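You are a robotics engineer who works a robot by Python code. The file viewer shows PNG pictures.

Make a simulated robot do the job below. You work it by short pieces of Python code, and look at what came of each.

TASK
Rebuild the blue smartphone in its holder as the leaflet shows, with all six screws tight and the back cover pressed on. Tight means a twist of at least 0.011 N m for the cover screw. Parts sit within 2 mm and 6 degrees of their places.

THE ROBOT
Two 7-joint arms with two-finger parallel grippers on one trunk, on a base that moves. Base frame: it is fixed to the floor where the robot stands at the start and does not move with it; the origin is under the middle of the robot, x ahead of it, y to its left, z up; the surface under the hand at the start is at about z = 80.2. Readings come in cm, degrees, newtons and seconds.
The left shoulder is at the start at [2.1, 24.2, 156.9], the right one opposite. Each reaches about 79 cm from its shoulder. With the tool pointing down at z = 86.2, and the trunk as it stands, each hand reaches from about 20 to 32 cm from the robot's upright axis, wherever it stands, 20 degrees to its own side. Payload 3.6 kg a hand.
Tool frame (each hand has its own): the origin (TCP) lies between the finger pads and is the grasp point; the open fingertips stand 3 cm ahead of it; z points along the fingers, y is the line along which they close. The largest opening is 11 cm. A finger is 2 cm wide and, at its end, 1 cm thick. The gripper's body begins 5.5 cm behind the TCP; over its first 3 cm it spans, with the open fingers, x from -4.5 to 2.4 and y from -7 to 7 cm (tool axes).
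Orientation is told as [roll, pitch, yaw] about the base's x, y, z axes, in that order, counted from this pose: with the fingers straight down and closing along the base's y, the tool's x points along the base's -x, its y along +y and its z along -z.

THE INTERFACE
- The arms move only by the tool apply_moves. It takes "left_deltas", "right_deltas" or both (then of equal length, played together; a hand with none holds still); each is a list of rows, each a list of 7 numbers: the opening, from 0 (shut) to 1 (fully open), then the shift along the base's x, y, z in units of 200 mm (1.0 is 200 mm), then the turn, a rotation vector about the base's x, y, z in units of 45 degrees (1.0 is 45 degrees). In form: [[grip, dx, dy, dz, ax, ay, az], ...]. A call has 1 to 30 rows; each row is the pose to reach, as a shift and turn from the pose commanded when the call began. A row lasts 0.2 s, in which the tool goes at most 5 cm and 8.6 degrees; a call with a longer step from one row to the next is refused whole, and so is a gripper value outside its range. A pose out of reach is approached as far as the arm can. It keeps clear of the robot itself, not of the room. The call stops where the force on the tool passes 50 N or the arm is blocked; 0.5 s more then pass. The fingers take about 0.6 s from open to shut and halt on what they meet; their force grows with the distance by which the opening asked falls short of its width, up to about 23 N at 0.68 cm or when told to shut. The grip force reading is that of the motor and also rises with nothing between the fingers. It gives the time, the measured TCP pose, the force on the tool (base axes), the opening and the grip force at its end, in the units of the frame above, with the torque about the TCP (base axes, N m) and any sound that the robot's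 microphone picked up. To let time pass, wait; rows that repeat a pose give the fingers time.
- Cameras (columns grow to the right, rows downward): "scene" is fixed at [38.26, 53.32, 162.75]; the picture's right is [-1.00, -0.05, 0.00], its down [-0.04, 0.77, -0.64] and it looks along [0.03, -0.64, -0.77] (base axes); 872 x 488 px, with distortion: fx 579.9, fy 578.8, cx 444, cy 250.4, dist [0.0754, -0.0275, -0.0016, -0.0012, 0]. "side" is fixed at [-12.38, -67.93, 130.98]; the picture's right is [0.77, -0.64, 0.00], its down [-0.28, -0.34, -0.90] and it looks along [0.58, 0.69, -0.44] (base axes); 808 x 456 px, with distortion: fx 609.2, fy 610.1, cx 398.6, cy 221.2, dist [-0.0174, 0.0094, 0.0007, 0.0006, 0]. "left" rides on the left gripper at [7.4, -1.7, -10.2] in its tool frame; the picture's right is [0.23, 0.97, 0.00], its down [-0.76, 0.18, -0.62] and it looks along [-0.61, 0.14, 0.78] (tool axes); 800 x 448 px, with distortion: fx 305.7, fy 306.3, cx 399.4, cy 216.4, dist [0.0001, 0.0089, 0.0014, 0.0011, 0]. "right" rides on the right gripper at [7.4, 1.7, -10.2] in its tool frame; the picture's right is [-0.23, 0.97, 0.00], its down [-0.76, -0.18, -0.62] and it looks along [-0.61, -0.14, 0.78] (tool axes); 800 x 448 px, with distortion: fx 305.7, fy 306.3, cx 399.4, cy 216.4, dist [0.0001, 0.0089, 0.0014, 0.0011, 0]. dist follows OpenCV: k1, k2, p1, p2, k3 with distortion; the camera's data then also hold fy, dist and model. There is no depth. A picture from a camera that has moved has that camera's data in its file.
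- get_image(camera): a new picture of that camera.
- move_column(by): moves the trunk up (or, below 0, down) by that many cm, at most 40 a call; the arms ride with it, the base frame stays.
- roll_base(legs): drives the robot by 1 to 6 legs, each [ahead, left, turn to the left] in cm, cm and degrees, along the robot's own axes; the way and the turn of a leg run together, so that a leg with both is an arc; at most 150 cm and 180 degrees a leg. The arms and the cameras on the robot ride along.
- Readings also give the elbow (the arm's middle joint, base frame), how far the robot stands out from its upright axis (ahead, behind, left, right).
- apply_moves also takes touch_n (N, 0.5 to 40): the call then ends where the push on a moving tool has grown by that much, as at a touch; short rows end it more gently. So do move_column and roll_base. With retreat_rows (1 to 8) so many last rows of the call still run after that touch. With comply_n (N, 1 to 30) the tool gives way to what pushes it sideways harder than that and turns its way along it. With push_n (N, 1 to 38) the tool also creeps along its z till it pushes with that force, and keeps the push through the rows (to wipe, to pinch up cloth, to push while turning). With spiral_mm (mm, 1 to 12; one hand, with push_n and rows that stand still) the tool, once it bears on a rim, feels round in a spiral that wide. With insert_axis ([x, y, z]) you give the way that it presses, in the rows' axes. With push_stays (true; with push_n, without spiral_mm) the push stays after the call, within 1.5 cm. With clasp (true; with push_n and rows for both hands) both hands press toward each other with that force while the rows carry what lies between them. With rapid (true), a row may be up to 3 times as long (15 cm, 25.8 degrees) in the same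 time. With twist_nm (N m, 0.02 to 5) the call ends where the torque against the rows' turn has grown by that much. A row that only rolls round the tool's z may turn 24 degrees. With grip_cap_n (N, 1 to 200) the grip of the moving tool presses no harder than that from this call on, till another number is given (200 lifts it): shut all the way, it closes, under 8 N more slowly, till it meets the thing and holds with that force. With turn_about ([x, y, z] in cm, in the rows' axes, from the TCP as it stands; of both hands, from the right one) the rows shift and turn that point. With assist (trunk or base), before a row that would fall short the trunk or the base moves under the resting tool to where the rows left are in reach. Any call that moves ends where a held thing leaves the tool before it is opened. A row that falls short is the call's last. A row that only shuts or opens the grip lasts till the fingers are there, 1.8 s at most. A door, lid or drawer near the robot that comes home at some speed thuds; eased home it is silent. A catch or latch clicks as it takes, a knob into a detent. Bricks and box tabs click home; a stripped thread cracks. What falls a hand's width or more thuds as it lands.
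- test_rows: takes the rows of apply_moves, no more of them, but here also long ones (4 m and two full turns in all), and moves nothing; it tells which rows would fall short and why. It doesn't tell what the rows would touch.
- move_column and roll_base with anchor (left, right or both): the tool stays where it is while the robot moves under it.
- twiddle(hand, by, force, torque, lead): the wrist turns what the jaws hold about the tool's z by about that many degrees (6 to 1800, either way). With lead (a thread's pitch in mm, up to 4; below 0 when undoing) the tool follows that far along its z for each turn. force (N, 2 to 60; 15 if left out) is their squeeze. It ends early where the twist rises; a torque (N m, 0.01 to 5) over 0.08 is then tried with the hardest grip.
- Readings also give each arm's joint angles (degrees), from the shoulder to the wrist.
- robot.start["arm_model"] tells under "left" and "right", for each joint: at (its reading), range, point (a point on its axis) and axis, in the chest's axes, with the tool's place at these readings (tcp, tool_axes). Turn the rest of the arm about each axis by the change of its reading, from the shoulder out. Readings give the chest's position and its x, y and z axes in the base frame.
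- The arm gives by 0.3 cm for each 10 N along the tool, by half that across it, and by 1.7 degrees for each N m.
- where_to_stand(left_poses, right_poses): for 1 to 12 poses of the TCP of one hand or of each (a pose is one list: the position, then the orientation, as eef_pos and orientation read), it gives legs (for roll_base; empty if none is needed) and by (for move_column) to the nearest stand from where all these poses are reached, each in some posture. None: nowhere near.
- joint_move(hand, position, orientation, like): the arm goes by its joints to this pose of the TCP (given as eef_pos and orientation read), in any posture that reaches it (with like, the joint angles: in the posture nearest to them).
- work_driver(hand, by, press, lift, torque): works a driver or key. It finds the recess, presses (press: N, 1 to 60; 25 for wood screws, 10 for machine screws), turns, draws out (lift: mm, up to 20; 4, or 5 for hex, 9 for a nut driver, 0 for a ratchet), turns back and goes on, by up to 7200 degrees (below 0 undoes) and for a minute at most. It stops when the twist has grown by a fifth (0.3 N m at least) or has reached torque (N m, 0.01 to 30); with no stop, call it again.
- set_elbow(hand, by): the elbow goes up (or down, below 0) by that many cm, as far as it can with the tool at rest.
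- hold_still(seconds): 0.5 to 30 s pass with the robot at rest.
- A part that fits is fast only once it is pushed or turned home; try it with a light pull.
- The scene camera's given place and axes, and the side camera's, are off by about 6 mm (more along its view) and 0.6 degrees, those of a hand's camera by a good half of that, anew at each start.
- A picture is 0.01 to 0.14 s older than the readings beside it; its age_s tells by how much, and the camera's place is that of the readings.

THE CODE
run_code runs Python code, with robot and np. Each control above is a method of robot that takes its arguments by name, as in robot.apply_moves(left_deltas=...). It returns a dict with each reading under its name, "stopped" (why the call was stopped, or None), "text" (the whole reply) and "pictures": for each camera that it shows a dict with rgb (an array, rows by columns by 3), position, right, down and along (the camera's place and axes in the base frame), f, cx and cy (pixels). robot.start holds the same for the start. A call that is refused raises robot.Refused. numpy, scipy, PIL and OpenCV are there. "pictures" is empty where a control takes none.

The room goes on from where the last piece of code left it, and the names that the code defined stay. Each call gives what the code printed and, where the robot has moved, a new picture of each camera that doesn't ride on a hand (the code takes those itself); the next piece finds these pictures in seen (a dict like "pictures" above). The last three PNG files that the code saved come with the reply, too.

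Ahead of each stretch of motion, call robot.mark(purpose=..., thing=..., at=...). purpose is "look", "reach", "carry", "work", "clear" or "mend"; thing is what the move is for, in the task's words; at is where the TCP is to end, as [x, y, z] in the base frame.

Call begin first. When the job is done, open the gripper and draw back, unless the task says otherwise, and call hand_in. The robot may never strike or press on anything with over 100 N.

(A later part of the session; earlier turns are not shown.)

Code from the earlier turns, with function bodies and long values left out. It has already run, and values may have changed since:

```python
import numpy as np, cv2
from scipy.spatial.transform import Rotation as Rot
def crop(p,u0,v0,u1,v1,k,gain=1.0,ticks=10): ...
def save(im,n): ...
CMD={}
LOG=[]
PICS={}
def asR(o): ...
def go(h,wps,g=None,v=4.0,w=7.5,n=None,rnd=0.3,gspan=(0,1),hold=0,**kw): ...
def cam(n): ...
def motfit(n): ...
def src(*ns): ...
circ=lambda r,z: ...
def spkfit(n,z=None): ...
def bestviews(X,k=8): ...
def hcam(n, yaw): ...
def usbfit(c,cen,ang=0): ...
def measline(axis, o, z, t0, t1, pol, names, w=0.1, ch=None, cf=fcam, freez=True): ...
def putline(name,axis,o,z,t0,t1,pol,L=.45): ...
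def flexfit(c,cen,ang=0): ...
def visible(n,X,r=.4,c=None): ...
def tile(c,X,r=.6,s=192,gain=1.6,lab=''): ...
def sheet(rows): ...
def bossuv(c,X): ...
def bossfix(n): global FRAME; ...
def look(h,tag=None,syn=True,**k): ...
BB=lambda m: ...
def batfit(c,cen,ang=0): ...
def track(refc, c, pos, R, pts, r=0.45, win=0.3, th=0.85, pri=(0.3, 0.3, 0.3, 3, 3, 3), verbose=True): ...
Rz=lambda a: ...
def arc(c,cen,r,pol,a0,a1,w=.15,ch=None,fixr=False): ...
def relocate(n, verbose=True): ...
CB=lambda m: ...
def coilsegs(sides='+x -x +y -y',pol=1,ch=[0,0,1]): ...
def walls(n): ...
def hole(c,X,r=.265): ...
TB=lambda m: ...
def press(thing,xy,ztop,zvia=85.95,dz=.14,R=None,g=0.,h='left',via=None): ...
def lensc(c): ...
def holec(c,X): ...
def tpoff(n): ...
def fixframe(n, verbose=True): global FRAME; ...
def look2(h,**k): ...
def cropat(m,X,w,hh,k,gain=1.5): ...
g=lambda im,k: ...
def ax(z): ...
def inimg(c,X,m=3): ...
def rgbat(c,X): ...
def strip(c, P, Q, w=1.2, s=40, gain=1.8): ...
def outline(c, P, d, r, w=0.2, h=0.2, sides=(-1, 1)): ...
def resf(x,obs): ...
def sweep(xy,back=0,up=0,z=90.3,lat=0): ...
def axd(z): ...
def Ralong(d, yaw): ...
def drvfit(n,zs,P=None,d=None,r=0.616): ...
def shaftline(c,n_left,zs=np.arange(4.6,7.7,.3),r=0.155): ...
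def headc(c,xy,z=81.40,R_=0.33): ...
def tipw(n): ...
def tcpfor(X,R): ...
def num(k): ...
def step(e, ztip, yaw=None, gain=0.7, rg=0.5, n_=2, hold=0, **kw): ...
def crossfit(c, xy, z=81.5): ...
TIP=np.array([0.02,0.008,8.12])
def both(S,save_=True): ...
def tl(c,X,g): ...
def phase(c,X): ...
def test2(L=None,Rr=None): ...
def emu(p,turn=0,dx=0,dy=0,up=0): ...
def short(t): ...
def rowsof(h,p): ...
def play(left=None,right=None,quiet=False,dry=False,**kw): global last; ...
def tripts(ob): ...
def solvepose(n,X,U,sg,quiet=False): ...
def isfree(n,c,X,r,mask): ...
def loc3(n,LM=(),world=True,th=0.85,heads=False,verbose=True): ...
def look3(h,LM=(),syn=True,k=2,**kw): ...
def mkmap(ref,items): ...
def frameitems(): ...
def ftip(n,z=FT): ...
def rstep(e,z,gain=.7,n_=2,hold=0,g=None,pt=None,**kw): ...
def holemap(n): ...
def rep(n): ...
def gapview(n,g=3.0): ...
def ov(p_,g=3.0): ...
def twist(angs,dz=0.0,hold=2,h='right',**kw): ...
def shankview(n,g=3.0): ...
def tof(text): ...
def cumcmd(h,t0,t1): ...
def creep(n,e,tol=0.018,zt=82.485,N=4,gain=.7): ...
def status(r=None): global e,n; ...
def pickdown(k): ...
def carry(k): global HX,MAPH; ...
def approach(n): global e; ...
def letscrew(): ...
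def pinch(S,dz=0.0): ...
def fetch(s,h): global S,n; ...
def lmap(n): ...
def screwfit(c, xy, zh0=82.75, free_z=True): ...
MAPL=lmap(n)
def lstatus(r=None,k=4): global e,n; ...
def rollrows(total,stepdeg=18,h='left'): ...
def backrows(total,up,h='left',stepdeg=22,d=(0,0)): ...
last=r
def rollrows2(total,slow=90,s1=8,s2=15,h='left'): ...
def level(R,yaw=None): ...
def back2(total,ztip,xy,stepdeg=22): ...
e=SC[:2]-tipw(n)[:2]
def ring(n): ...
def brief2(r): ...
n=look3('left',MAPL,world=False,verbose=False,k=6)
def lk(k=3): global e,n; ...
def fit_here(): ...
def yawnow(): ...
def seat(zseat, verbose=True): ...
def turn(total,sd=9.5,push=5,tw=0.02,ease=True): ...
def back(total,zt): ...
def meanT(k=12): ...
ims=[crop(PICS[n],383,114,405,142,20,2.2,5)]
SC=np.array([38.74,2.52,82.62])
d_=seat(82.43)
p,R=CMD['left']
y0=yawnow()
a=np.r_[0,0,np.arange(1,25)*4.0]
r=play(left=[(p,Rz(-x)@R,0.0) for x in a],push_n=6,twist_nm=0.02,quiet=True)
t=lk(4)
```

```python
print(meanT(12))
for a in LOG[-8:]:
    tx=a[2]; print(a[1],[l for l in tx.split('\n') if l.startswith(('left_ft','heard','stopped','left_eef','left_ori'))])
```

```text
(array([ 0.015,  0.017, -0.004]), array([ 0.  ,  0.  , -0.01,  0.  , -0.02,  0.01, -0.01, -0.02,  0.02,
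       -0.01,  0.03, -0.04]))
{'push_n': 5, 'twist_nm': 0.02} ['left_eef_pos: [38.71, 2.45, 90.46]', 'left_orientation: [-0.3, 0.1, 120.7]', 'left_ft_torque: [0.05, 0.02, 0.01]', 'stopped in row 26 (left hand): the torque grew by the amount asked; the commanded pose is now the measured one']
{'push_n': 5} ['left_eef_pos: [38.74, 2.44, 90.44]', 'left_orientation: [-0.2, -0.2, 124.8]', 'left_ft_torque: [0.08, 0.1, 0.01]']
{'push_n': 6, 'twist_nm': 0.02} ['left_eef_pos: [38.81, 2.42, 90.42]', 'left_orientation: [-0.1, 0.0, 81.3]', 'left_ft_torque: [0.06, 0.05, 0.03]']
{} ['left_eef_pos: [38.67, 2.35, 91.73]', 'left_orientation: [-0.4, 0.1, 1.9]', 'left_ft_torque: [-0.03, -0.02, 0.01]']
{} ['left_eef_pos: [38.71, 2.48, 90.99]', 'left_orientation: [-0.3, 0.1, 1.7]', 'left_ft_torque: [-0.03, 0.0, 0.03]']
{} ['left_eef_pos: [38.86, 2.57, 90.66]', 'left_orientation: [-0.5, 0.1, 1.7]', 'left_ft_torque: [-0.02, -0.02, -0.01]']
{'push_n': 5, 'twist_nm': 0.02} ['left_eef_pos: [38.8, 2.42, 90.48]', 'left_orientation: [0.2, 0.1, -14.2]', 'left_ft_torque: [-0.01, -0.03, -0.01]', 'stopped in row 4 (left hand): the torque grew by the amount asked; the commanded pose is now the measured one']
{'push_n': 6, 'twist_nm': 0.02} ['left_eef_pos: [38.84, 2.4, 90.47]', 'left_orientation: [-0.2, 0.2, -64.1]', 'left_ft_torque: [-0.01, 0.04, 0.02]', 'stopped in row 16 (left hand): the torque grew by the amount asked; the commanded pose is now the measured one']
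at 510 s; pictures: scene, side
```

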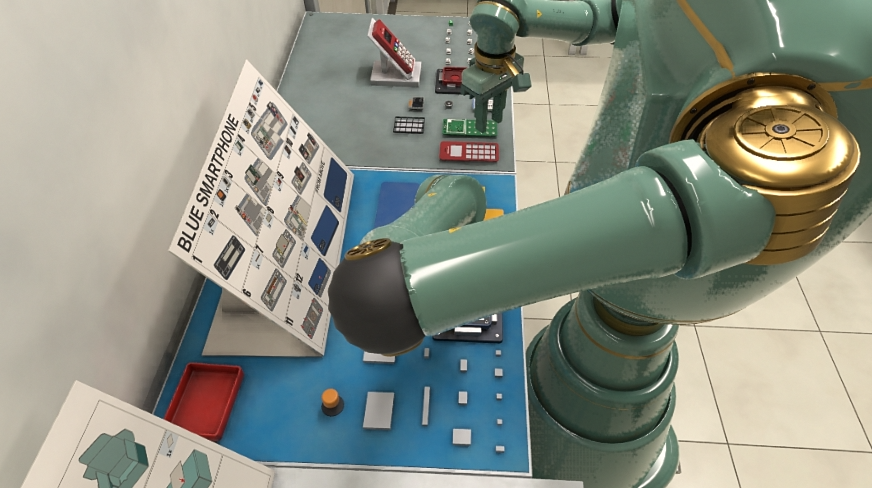

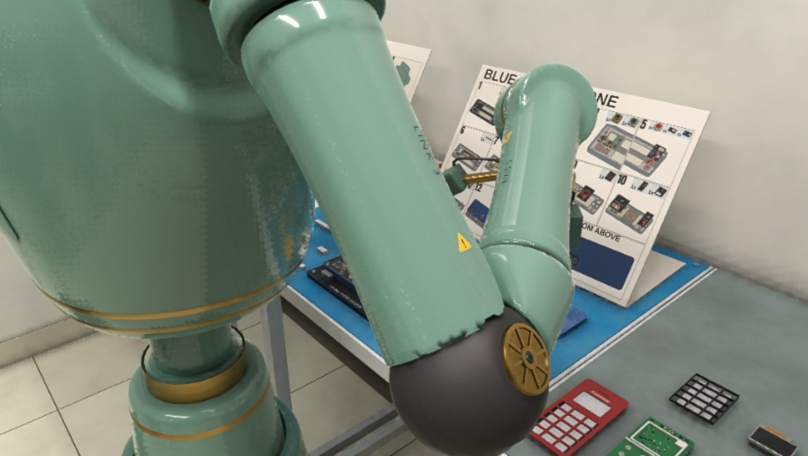

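```python
robot.mark(purpose='look',thing='cover screw',at=[38.8,2.45,90.5])
res=[]
for sgn in (1,1,-1,1):
    p,R=CMD['left']; t0=last['time_s']
    r=play(left=[(p,Rz(sgn*.1*(i+1))@R,0.0) for i in range(30)],twist_nm=0.02,quiet=True); brief2(r)
```

```text
t 516.1 pos [38.83, 2.4, 90.47] ori [0.0, 0.2, -61.2] F [-0.4, 0.4, 1.0] None T [-0.03, -0.01, -0.02] None []
t 522.2 pos [38.85, 2.45, 90.47] ori [-0.1, 0.1, -58.2] F [-0.4, -0.5, 0.2] None T [-0.05, -0.01, -0.01] None []
t 528.3 pos [38.85, 2.39, 90.46] ori [0.1, 0.1, -60.7] F [-0.3, 0.0, 1.4] None T [0.02, 0.01, 0.03] None []
t 534.4 pos [38.76, 2.45, 90.47] ori [0.1, -0.2, -58.3] F [1.2, 0.7, 1.0] None T [0.02, -0.04, 0.0] None []
at 534 s; pictures: scene, side
```

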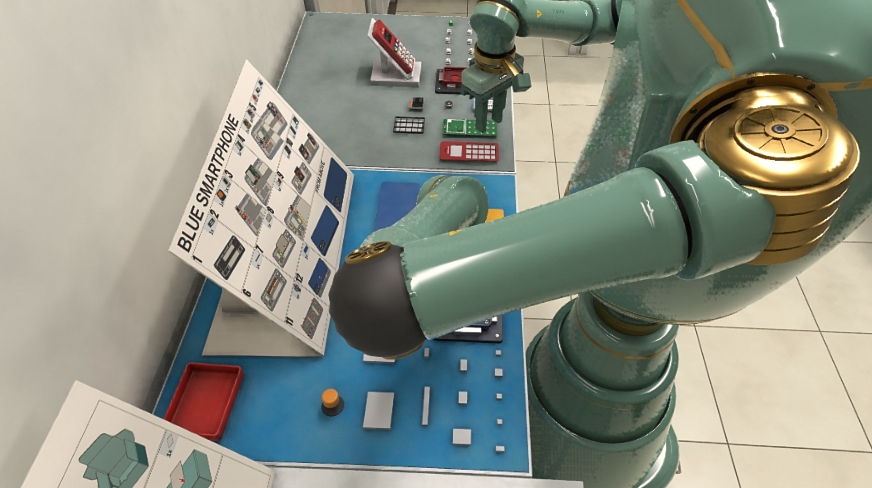

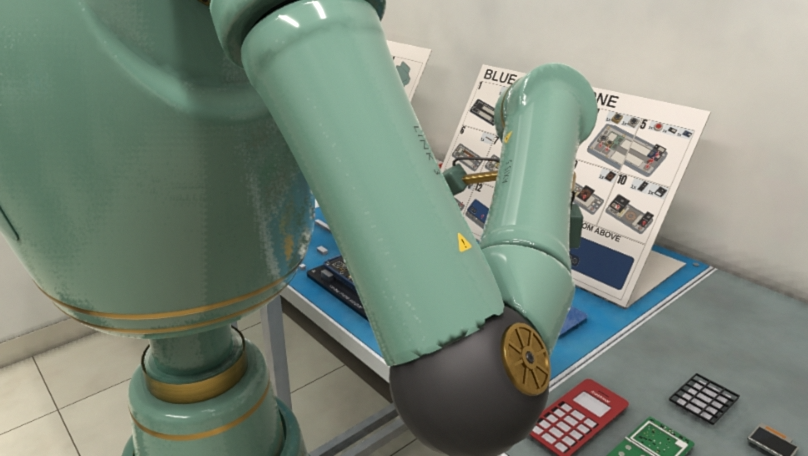

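```python
robot.mark(purpose='work',thing='cover screw',at=[38.8,2.45,90.5])
def slowturn(total,sd=2,push=6,tw=0.02,pre=2):
    p,R=CMD['left']; y0=yawnow(); N=int(np.ceil(total/sd))
    a=np.r_[np.zeros(pre),np.arange(1,N+1)*total/N]
    r=play(left=[(p,Rz(-x)@R,0.0) for x in a],push_n=push,twist_nm=tw,quiet=True); brief2(r)
    d=(y0-r['left_orientation'][2]+30)%360-30; print('  turned %.1f'%d, [l for l in r['text'].split('\n') if 'heard' in l]); return r,d
r,d=slowturn(54,2)
t=lk(4); print(t.round(2)); save(crop(PICS[n],383,114,405,142,20,2.2,5),'a.png')
```

```text
t 543.8 pos [38.84, 2.37, 90.45] ori [-0.3, 0.0, -111.9] F [-1.0, 0.2, 4.1] None T [0.04, 0.03, 0.01] None []
  turned 53.7 []
[38.79  2.51 82.37]
at 544 s; pictures: scene, side, a.png
```

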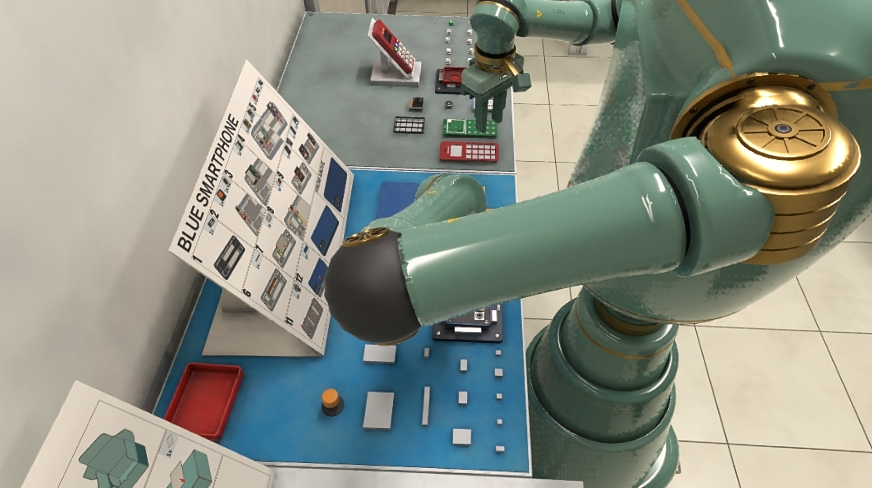

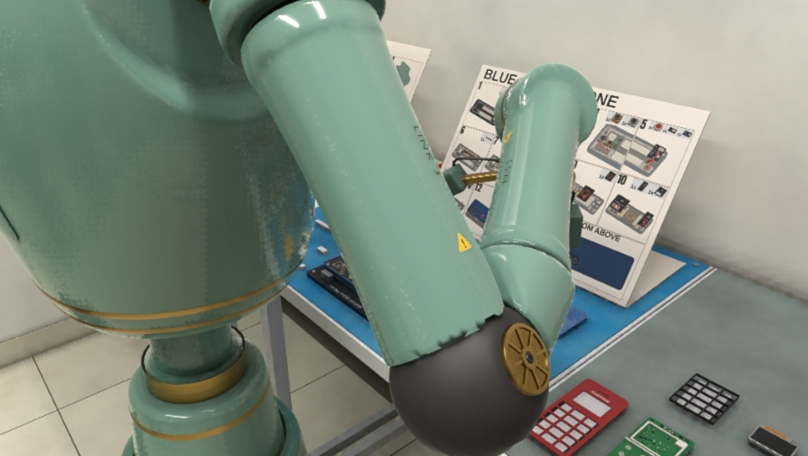

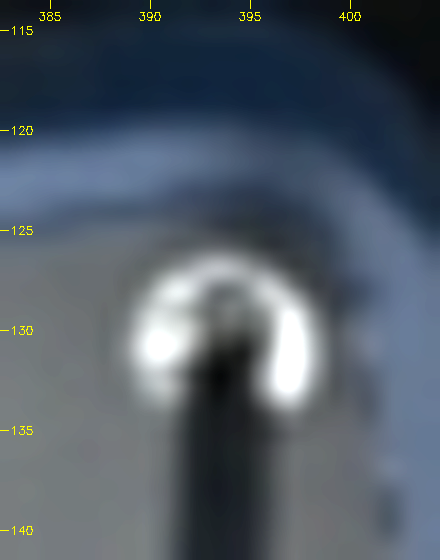

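```python
ims=[crop(PICS[n],383,114,405,142,20,1.8,5)]
p,R=CMD['left']
r=go('left',[(p+[0,0,1.25],R)],n=3,quiet=True); t=lk(8); print(t.round(3),r['left_orientation']); ims.append(crop(PICS[n],383,114,405,142,20,1.8,5))
x,cost,co,img=screwfit(cam(n),SC[:2],zh0=82.6); print(x.round(3),cost)
x,cost,co,img=screwfit(cam(n),np.array([32.54,2.57]),zh0=82.7); print(x.round(3),cost)
save(np.hstack([np.array(i) for i in ims]),'a.png')
```

```text
[38.868  2.499 83.473] [-0.1, 0.0, -112.0]
[38.795  2.518 82.596  7.236 -0.003  0.009] 38.9337227612637
[32.569  2.572 82.684 30.623  0.004  0.001] 31.346854463742137
at 545 s; pictures: scene, side, a.png
```

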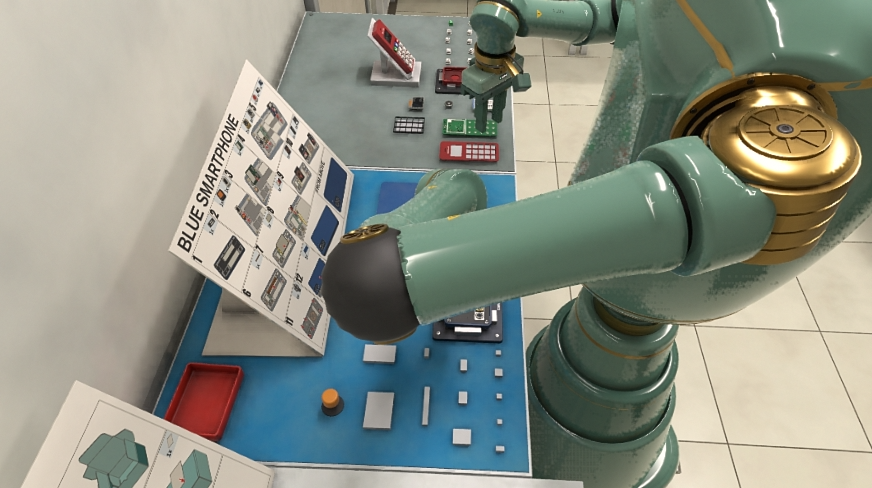

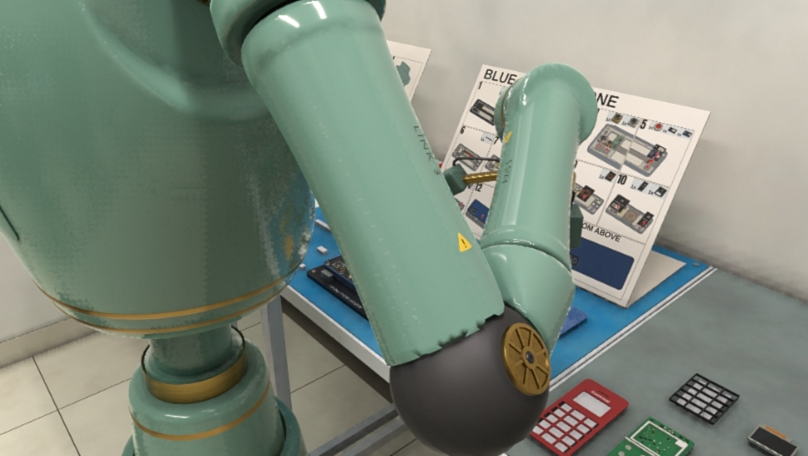

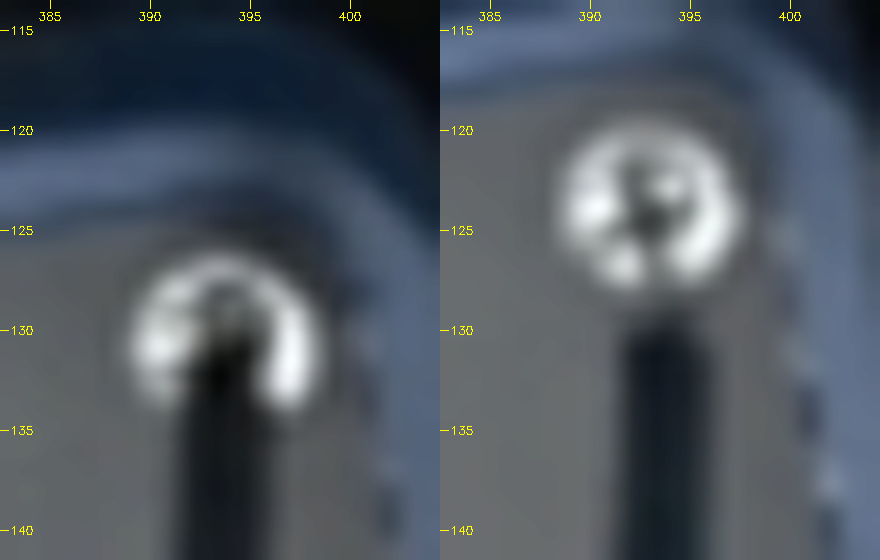

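```python
SC=np.array([38.785,2.52,82.60]); e=SC[:2]-tipw(n)[:2]
r=step(e,82.85,yaw=-87,gain=.85,rg=.5,n_=3,quiet=True)
d_=seat(82.40)
if d_<.12:
    r,d=slowturn(40,3,push=10,pre=4)
    t=lk(4); print(t.round(2)); save(crop(PICS[n],383,114,405,142,20,1.8,5),'a.png')
```

```text
seat: e before [ 0.01 -0.05] after [-0.03 -0.03] tip z 82.46 F [0.1, -0.1, 0.0] ori [-0.1, 0.0, -86.8]
t 549.5 pos [38.9, 2.26, 90.4] ori [0.0, 0.0, -99.5] F [-0.5, -0.3, 0.5] None T [0.0, 0.0, -0.01] stopped in row 10 (left hand): the torque grew by the amount asked; the commanded pose is now the measured one []
  turned 12.7 []
[38.87  2.45 82.38]
at 549 s; pictures: scene, side, a.png
```

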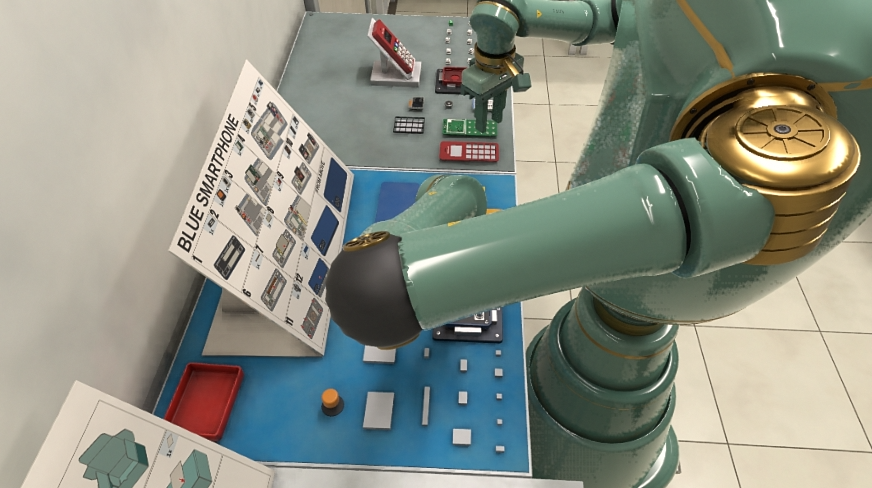

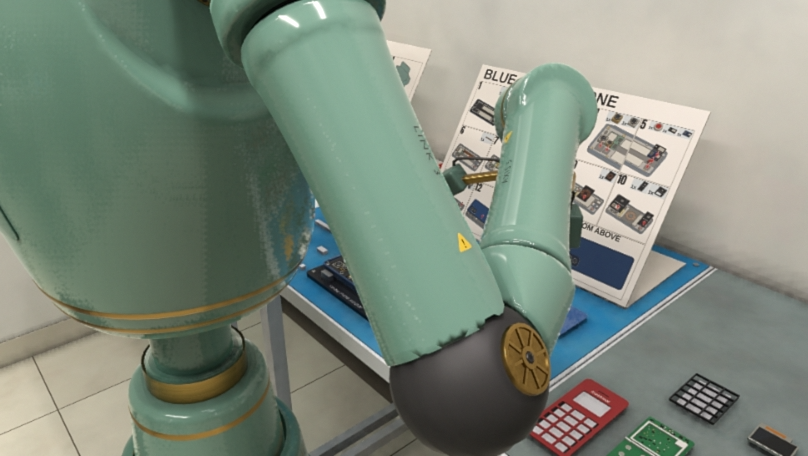

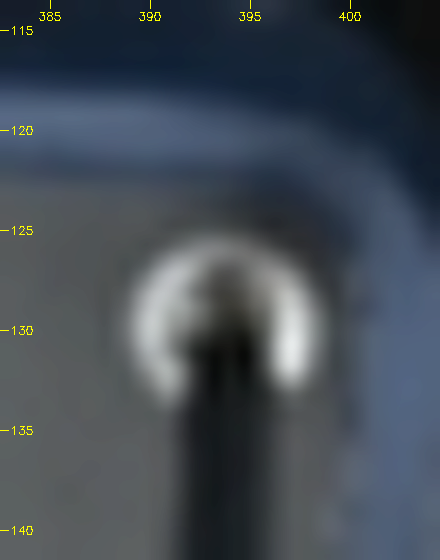

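```python
def hop(xy,yaw,dyaw,zt=84.0,nrow=None):
    # out of the cross, over to the next screw, the wrist rolling back on the way
    p,R=CMD['left']; t=p+R@TIP; y0=yawnow(); R1=asR(y0); g=0.0
    dist=np.linalg.norm(np.array(xy)-t[:2]); N=nrow or int(max(np.ceil(abs(dyaw)/17),np.ceil(dist/2.2)))+2
    w=np.ones(N); w[0]=w[-1]=.3; w[1]=w[-2]=.7; f=np.cumsum(w)/w.sum()
    rows=[(p+[0,0,.5],R,g),(tcpfor(np.r_[t[:2],t[2]+1.2],R1),R1,g)]
    for u in f:
        Rn=Rz(dyaw*u)@R1; z=(t[2]+1.2)*(1-u)+zt*u+.6*np.sin(np.pi*u)
        rows.append((tcpfor(np.r_[t[:2]*(1-u)+u*np.array(xy),z],Rn),Rn,g))
    return rows
def arrive(xy):
    global MAPL,SC,n,e
    n=look3('left',MAPL,world=True,k=8); MAPL=lmap(n)
    x,cost,co,img=screwfit(cam(n),np.array(xy),zh0=82.76); SC=np.array([x[0],x[1],x[2]]); t=tipw(n); e=SC[:2]-t[:2]
    print('marks',len(MAPL),'tip',t.round(3),'screw',x.round(3),'cost %.0f'%cost,'e',e.round(3)); return x
yaw=4; dy=(yaw-yawnow())%360
rows=hop((32.56,2.57),yaw,dy); print(dy,len(rows),play(left=rows,dry=True))
robot.mark(purpose='work',thing='cover screw',at=[32.56,2.57,90.7])
r=play(left=rows,rapid=True)
x=arrive((32.56,2.57))
save(crop(PICS[n],375,105,415,145,16,2.0,5),'a.png')
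```

```text
103.53747699365512 11 every row is in reach
  left t 552.2 pos [32.77, 2.44, 92.07] ori [0.3, 0.1, 3.9] F [0.1, -0.6, -1.0] gap 1.26 gF 23.0 q [80, 23, -122, 127, 80, -83, 146]
  >> left joints allow a turn about the tool's z of: [330.0, -20.0]
L_269 TCP [32.653  2.5   92.048] [0.28, 0.11, 3.97] cmd [32.58  2.56 92.12] | 34 marks, med 0.36 max 1.27 (ln1)
marks 35 tip [32.614  2.545 83.928] screw [32.641  2.545 82.739  4.838 -0.002  0.002] cost 22 e [ 0.028 -0.001]
at 552 s; pictures: scene, side, a.png
```

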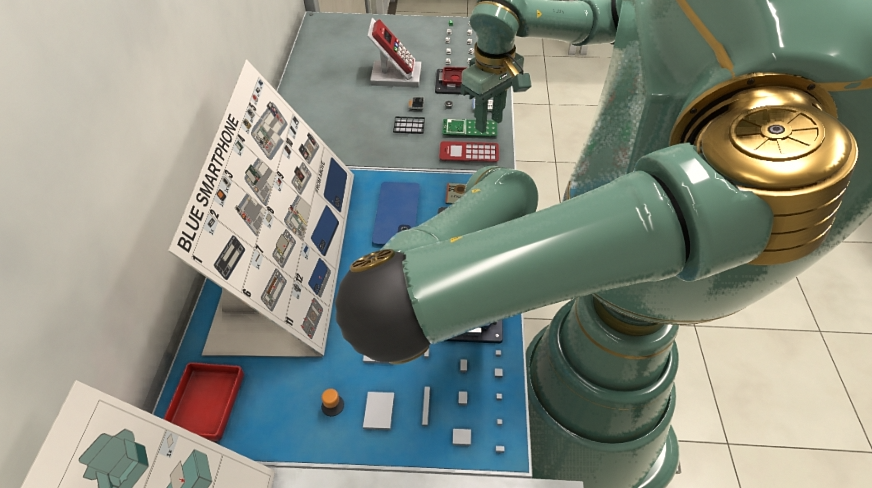

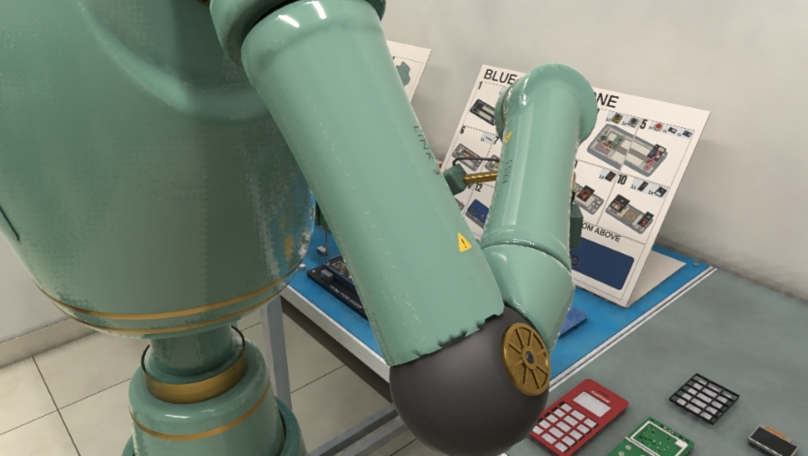

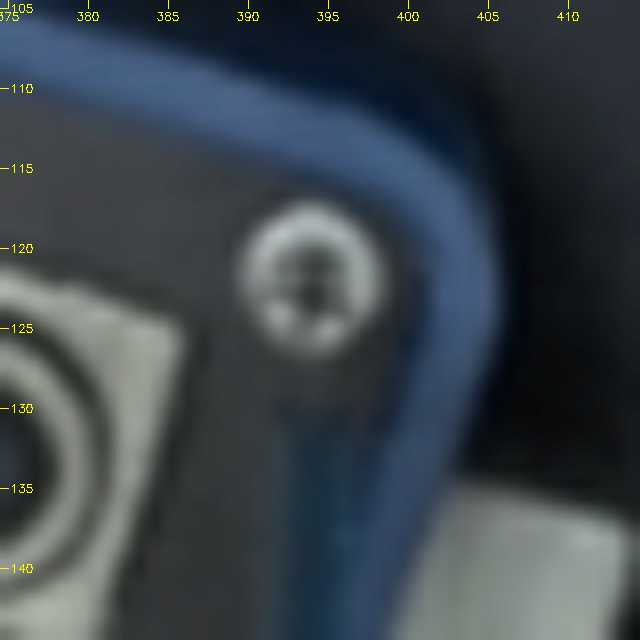

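```python
def back(total,zt=83.8):
    global SC
    r=play(left=back2(total,zt,SC[:2]),quiet=True); t=lk(6); x,cost=fit_here()
    if cost<50 and np.hypot(*(x[:2]-SC[:2]))<.15: SC=np.r_[.3*SC[:2]+.7*x[:2],x[2]]
    print('  back: yaw %.1f q7 %.0f tip'%(r['left_orientation'][2],r['left_joint angles'][6]),t.round(2),'screw',x[:4].round(3),'cost %.0f'%cost); return x
def seat(zseat,verbose=True,fresh=True):
    global e
    t=tipw(n) if fresh else lk(); e=SC[:2]-t[:2]
    if np.hypot(*e)>.14 or t[2]-zseat>1.0:
        step(e,zseat+.45,gain=.85,rg=.5,n_=2,quiet=True); t=lk(2)
    e0=e.copy(); r=step(e,zseat,gain=.75,rg=0,n_=2,quiet=True); t=lk(2)
    if verbose: print('  seat: e before',e0.round(2),'after',e.round(2),'tip z %.2f'%t[2],'F',r['left_force'],'ori',r['left_orientation'])
    return np.hypot(*e)
print(play(left=rollrows(282),dry=True))
d_=seat(82.56); ims=[crop(PICS[n],383,114,405,142,16,2.0,5)]
if d_<.11:
    r,d=turn(282,sd=16,push=4.5)
    if not r['stopped']:
        x=back(278); ims.append(crop(PICS[n],383,114,405,142,16,2.0,5))
save(np.hstack([np.array(i) for i in ims]),'a.png')
```

```text
every row is in reach
  seat: e before [ 0.01 -0.02] after [-0.05 -0.  ] tip z 82.58 F [-0.1, 1.3, -0.3] ori [0.1, 0.2, 4.4]
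t 558.4 pos [32.6, 2.46, 90.54] ori [-0.1, -0.3, 82.0] F [0.0, 0.9, 3.8] None T [0.02, 0.04, 0.0] None []
  turned 282
  back: yaw 0.5 q7 142 tip [32.61  2.6  83.77] screw [32.619  2.532 82.758  4.943] cost 20
at 562 s; pictures: scene, side, a.png
```

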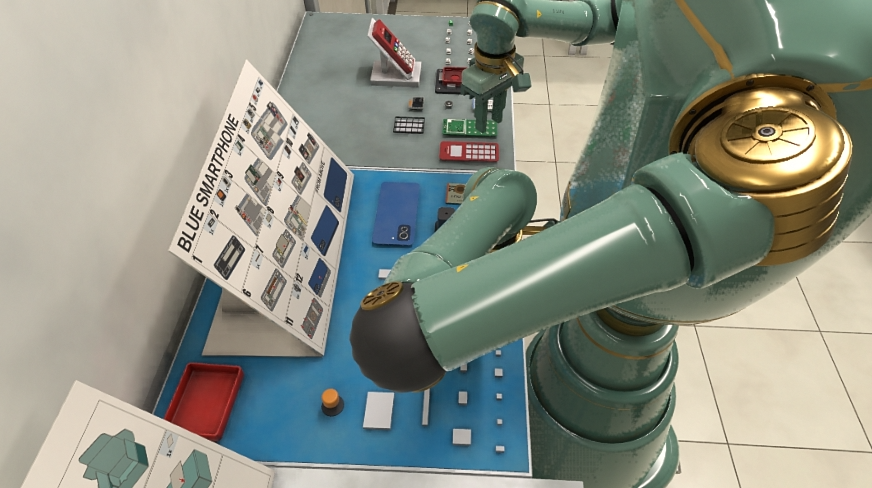

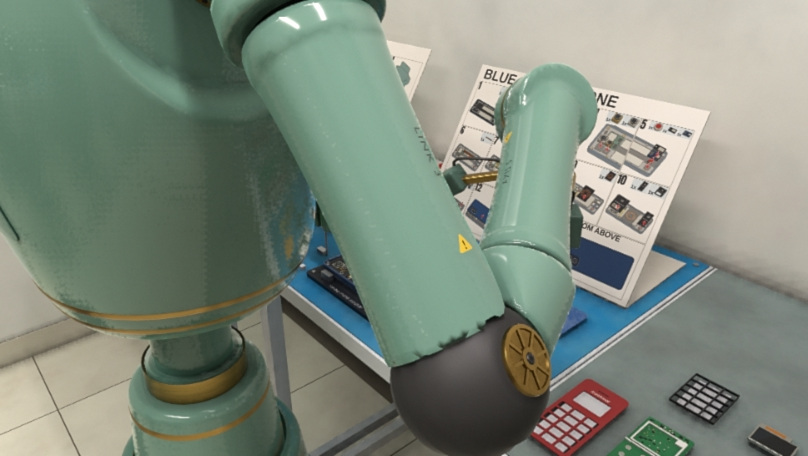

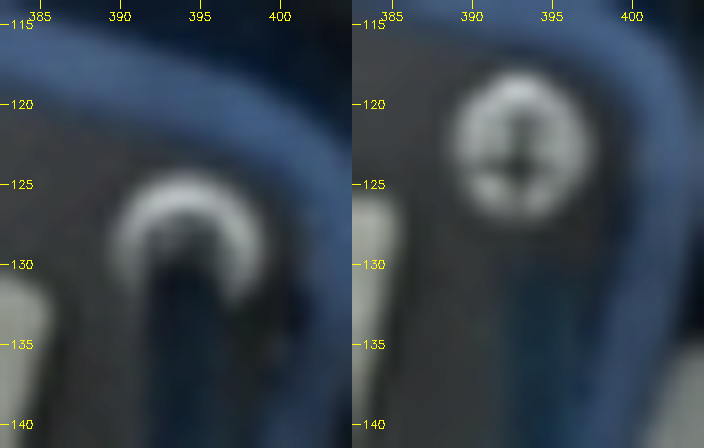

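```python
def cycle(total,nextlag=4.5,sd=16,push=4.5,zseat=None):
    """seat, turn, and (if no stop) lift and roll back to the matching angle"""
    d_=seat(SC[2]-.2 if zseat is None else zseat)
    if d_>.11: print('  off centre, not turning'); return None,0,None
    r,d=turn(total,sd=sd,push=push)
    if r['stopped']: return r,d,None
    ph=yawnow()+13; q7=r['left_joint angles'][6]
    tot=13-nextlag+270
    if q7+tot>166: tot-=90
    x=back(tot); print('  expected phase %.0f'%((ph+45)%90-45)); IMS.append(crop(PICS[n],383,114,405,142,12,2.0,5))
    return r,d,x
IMS=[]
r,d,x=cycle(299,zseat=82.53)
if x is not None: r,d,x=cycle(259,zseat=82.50)
save(np.hstack([np.array(i) for i in IMS]),'a.png')
```

```text
seat: e before [0.03 0.01] after [-0.02  0.01] tip z 82.64 F [-0.8, 0.0, 0.2] ori [-0.3, -0.1, 0.4]
t 569.5 pos [32.71, 2.46, 90.52] ori [-0.7, 0.2, 61.0] F [0.1, -1.6, 4.4] None T [-0.11, -0.09, -0.01] None []
  turned 299
  back: yaw -20.2 q7 121 tip [32.65  2.68 83.62] screw [32.607  2.585 82.712 17.22 ] cost 32
  expected phase -16
  seat: e before [-0.07 -0.  ] after [0.05 0.05] tip z 82.54 F [-0.4, -0.4, 0.1] ori [0.4, 0.0, -20.3]
t 579.2 pos [32.52, 2.36, 90.62] ori [0.5, -0.4, 80.4] F [-0.3, 1.0, 3.0] None T [0.04, 0.03, 0.01] None []
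  turned 259
  back: yaw -0.9 q7 139 tip [32.64  2.64 83.6 ] screw [32.609  2.582 82.662 42.   ] cost 22
  expected phase 3
at 583 s; pictures: scene, side, a.png
```

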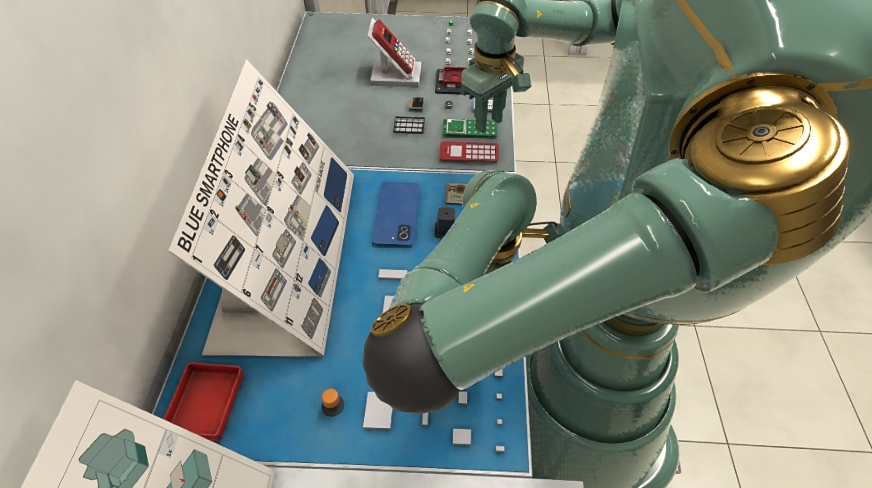

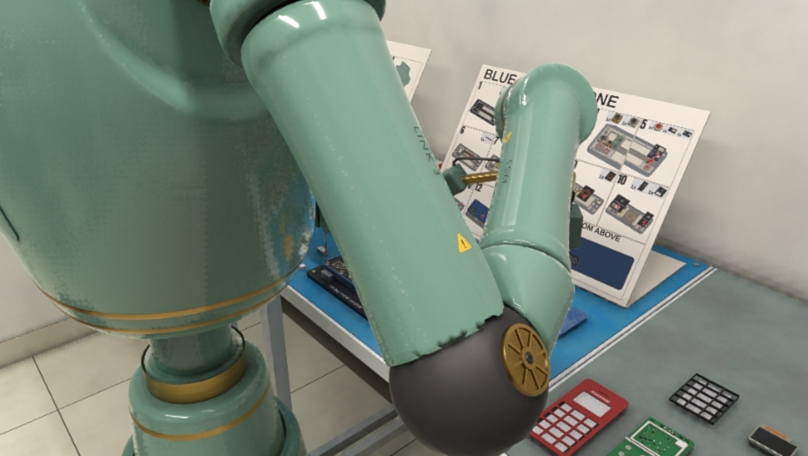

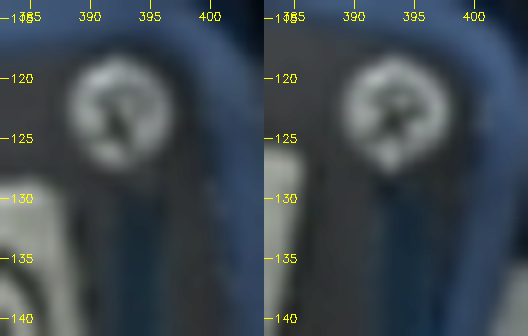

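```python
def seat(zseat,phase=None,lag=4.5,verbose=True):
    global e
    t=tipw(n); e=SC[:2]-t[:2]; y=yawnow(); dy=0
    if phase is not None:
        dy=(phase-lag-y+45)%90-45
        if last['left_joint angles'][6]+dy>166: dy-=90
        if abs(dy)<5: dy=0
    if dy or np.hypot(*e)>.14 or t[2]-zseat>1.0:
        p,R=CMD['left']; N=max(2,int(np.ceil(abs(dy)/17))); rows=[]
        lean=np.cross(R[:,2],[0,0,-1.]); tn=np.r_[t[:2]+.85*e,zseat+.5]
        for i in range(1,N+1):
            u=i/N; Rn=Rz(dy*u)@Rot.from_rotvec(lean*.5*u).as_matrix()@R; rows.append((tcpfor(t+(tn-t)*u,Rn),Rn,0.0))
        play(left=rows,quiet=True,**({'rapid':True} if abs(dy)/N>8 else {})); t=lk(2)
        if np.hypot(*e)>.17: step(e,zseat+.4,gain=.7,rg=0,n_=1,quiet=True); t=lk(2)
    e0=e.copy(); r=step(e,zseat,gain=.75,rg=0,n_=2,quiet=True); t=lk(2)
    if verbose: print('  seat: dy %.0f e before'%dy,e0.round(2),'after',e.round(2),'tip z %.2f'%t[2],'F',r['left_force'],'ori',r['left_orientation'],'q7',r['left_joint angles'][6])
    return np.hypot(*e)
def cycle(phase,sd=9.5,push=6,zseat=None,qend=-140):
    d_=seat(SC[2]-.22 if zseat is None else zseat,phase)
    if d_>.11: print('  off centre, not turning'); return None,0,None
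    total=min(last['left_joint angles'][6]-qend,285 if sd<12 else 300)
    r,d=turn(total,sd=sd,push=push)
    if r['stopped']: return r,d,None
    ph=yawnow()+13; q7=r['left_joint angles'][6]
    tot=13-4.5+270
    if q7+tot>166: tot-=90
    x=back(tot); print('  expected phase %.0f'%((ph+45)%90-45)); IMS.append(crop(PICS[n],383,114,405,142,12,2.0,5))
    return r,d,x
IMS=[]
r,d,x=cycle(42,zseat=82.46)
if not IMS: t=lk(4); IMS.append(crop(PICS[n],383,114,405,142,12,2.0,5))
save(np.hstack([np.array(i) for i in IMS]),'a.png')
```

```text
seat: dy -52 e before [ 0.01 -0.02] after [ 0.03 -0.12] tip z 82.56 F [0.1, -0.7, -0.1] ori [-0.2, 0.4, -52.1] q7 87.5
  off centre, not turning
at 585 s; pictures: scene, side, a.png
```

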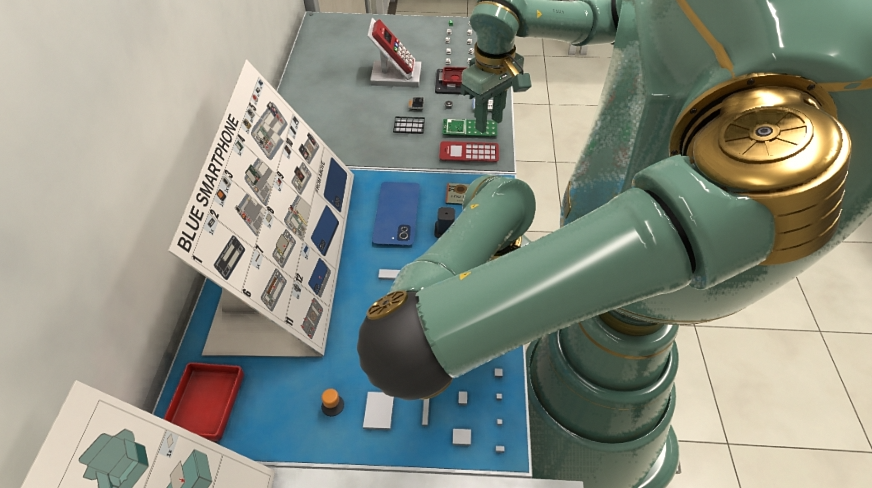

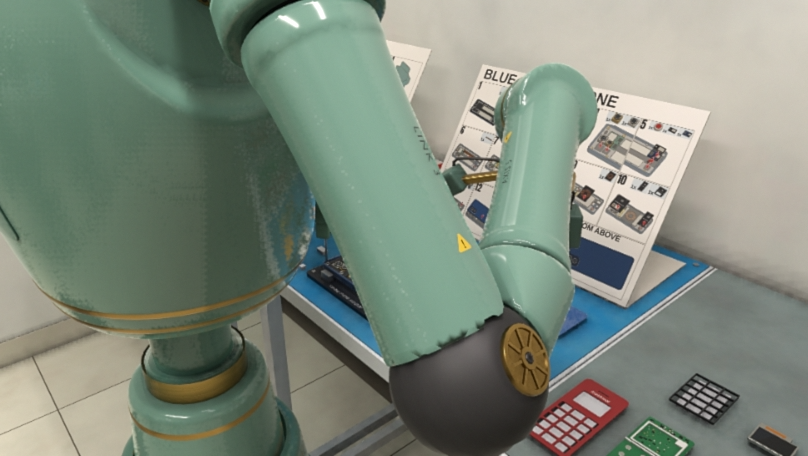

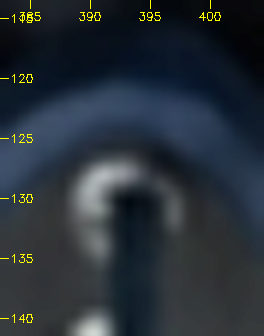

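```python
def centre(zseat,lim=.085,tries=2):
    for i in range(tries):
        if np.hypot(*e)<=lim: break
        r=step(e,zseat,gain=.7,rg=0,n_=1,quiet=True); t=lk(2); print('  nudge -> e',e.round(2),'z %.2f'%t[2],r['left_force'])
    return np.hypot(*e)
def stroke(sd=9.5,push=6,qend=-140):
    total=min(last['left_joint angles'][6]-qend,285 if sd<12 else 300)
    r,d=turn(total,sd=sd,push=push)
    if r['stopped']:
        lk(3); IMS.append(crop(PICS[n],383,114,405,142,12,2.0,5)); return r,d,None
    ph=yawnow()+13; q7=r['left_joint angles'][6]
    tot=13-4.5+270
    if q7+tot>166: tot-=90
    x=back(tot); print('  expected phase %.0f'%((ph+45)%90-45)); IMS.append(crop(PICS[n],383,114,405,142,12,2.0,5))
    return r,d,x
def cycle(phase,sd=9.5,push=6,zseat=None,qend=-140):
    zs=SC[2]-.2 if zseat is None else zseat
    seat(zs,phase)
    if centre(zs)>.11: print('  off centre, not turning'); IMS.append(crop(PICS[n],383,114,405,142,12,2.0,5)); return None,0,None
    return stroke(sd,push,qend)
def show(): save(np.hstack([np.array(i) for i in IMS]),'a.png')
IMS=[]
if centre(82.50)<.11: r,d,x=stroke()
show()
```

```text
nudge -> e [ 0.06 -0.03] z 82.42 [-1.3, 0.4, 1.0]
t 589.8 pos [32.66, 2.53, 90.55] ori [-0.3, 0.1, -147.6] F [0.4, 0.0, 1.4] None T [0.02, 0.01, 0.02] stopped in row 12 (left hand): the torque grew by the amount asked; the commanded pose is now the measured one []
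  turned 95
at 590 s; pictures: scene, side, a.png
```

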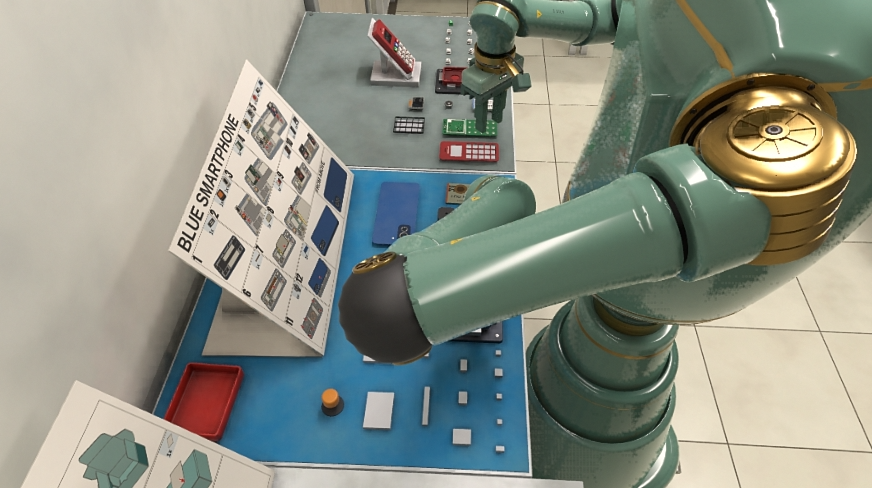

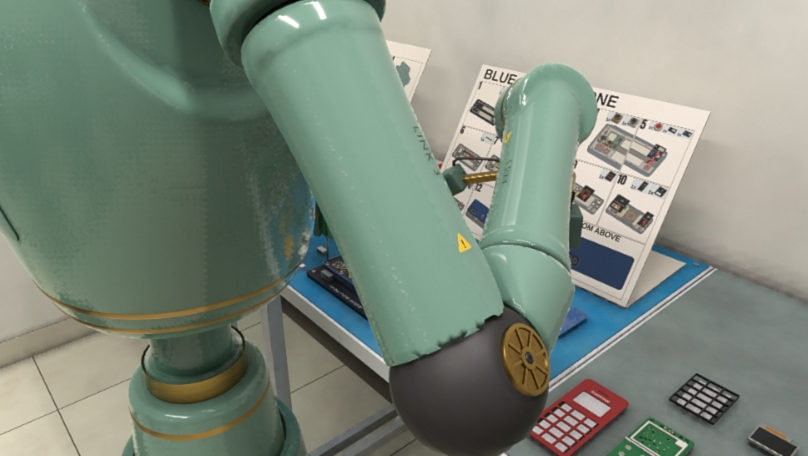

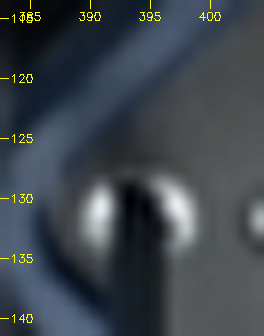

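```python
r,d=slowturn(60,3,push=10,pre=3)
t=lk(4); print(t.round(2)); save(crop(PICS[n],383,114,405,142,16,2.0,5),'a.png')
```

```text
t 591.2 pos [32.71, 2.48, 90.53] ori [-0.6, 0.2, -148.2] F [0.0, 0.7, 1.5] None T [-0.02, -0.02, -0.04] stopped in row 5 (left hand): the torque grew by the amount asked; the commanded pose is now the measured one []
  turned 0.4 []
[32.71  2.63 82.42]
at 591 s; pictures: scene, side, a.png
```

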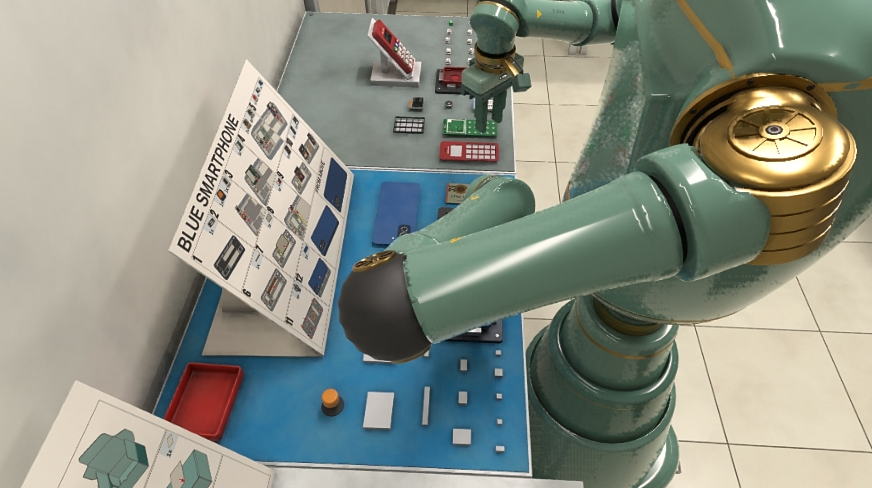

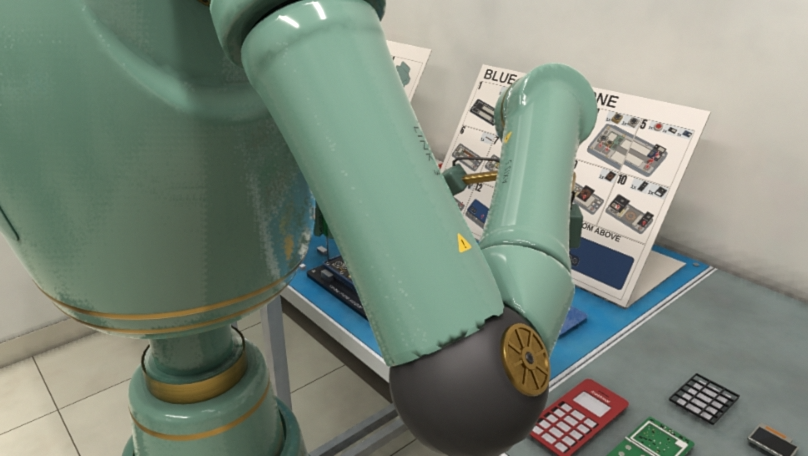

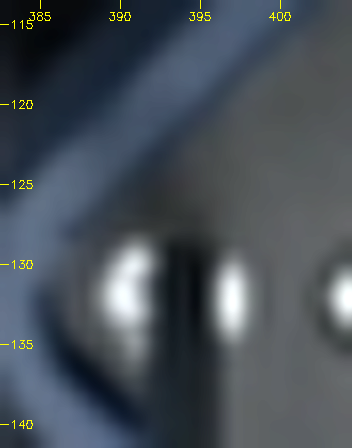

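```python
x=back(98); save(crop(PICS[n],383,114,405,142,20,2.2,5),'a.png')
for k,xy in (('h1',(38.78,2.52)),('h4',(32.56,-1.19)),('h3',(38.75,-1.22))):
    x_,cost,co,img=screwfit(cam(n),np.array(xy),zh0=82.7); print(k,x_.round(3),round(cost))
```

```text
back: yaw -50.0 q7 91 tip [32.63  2.53 83.76] screw [ 32.624   2.557  82.678 -43.963] cost 14
h1 [38.798  2.49  82.6    4.747  0.008  0.025] 11
h4 [32.564 -1.186 82.779  6.27   0.015  0.012] 29
h3 [38.73  -0.973 82.949 27.107  0.018  0.023] 153
at 593 s; pictures: scene, side, a.png
```

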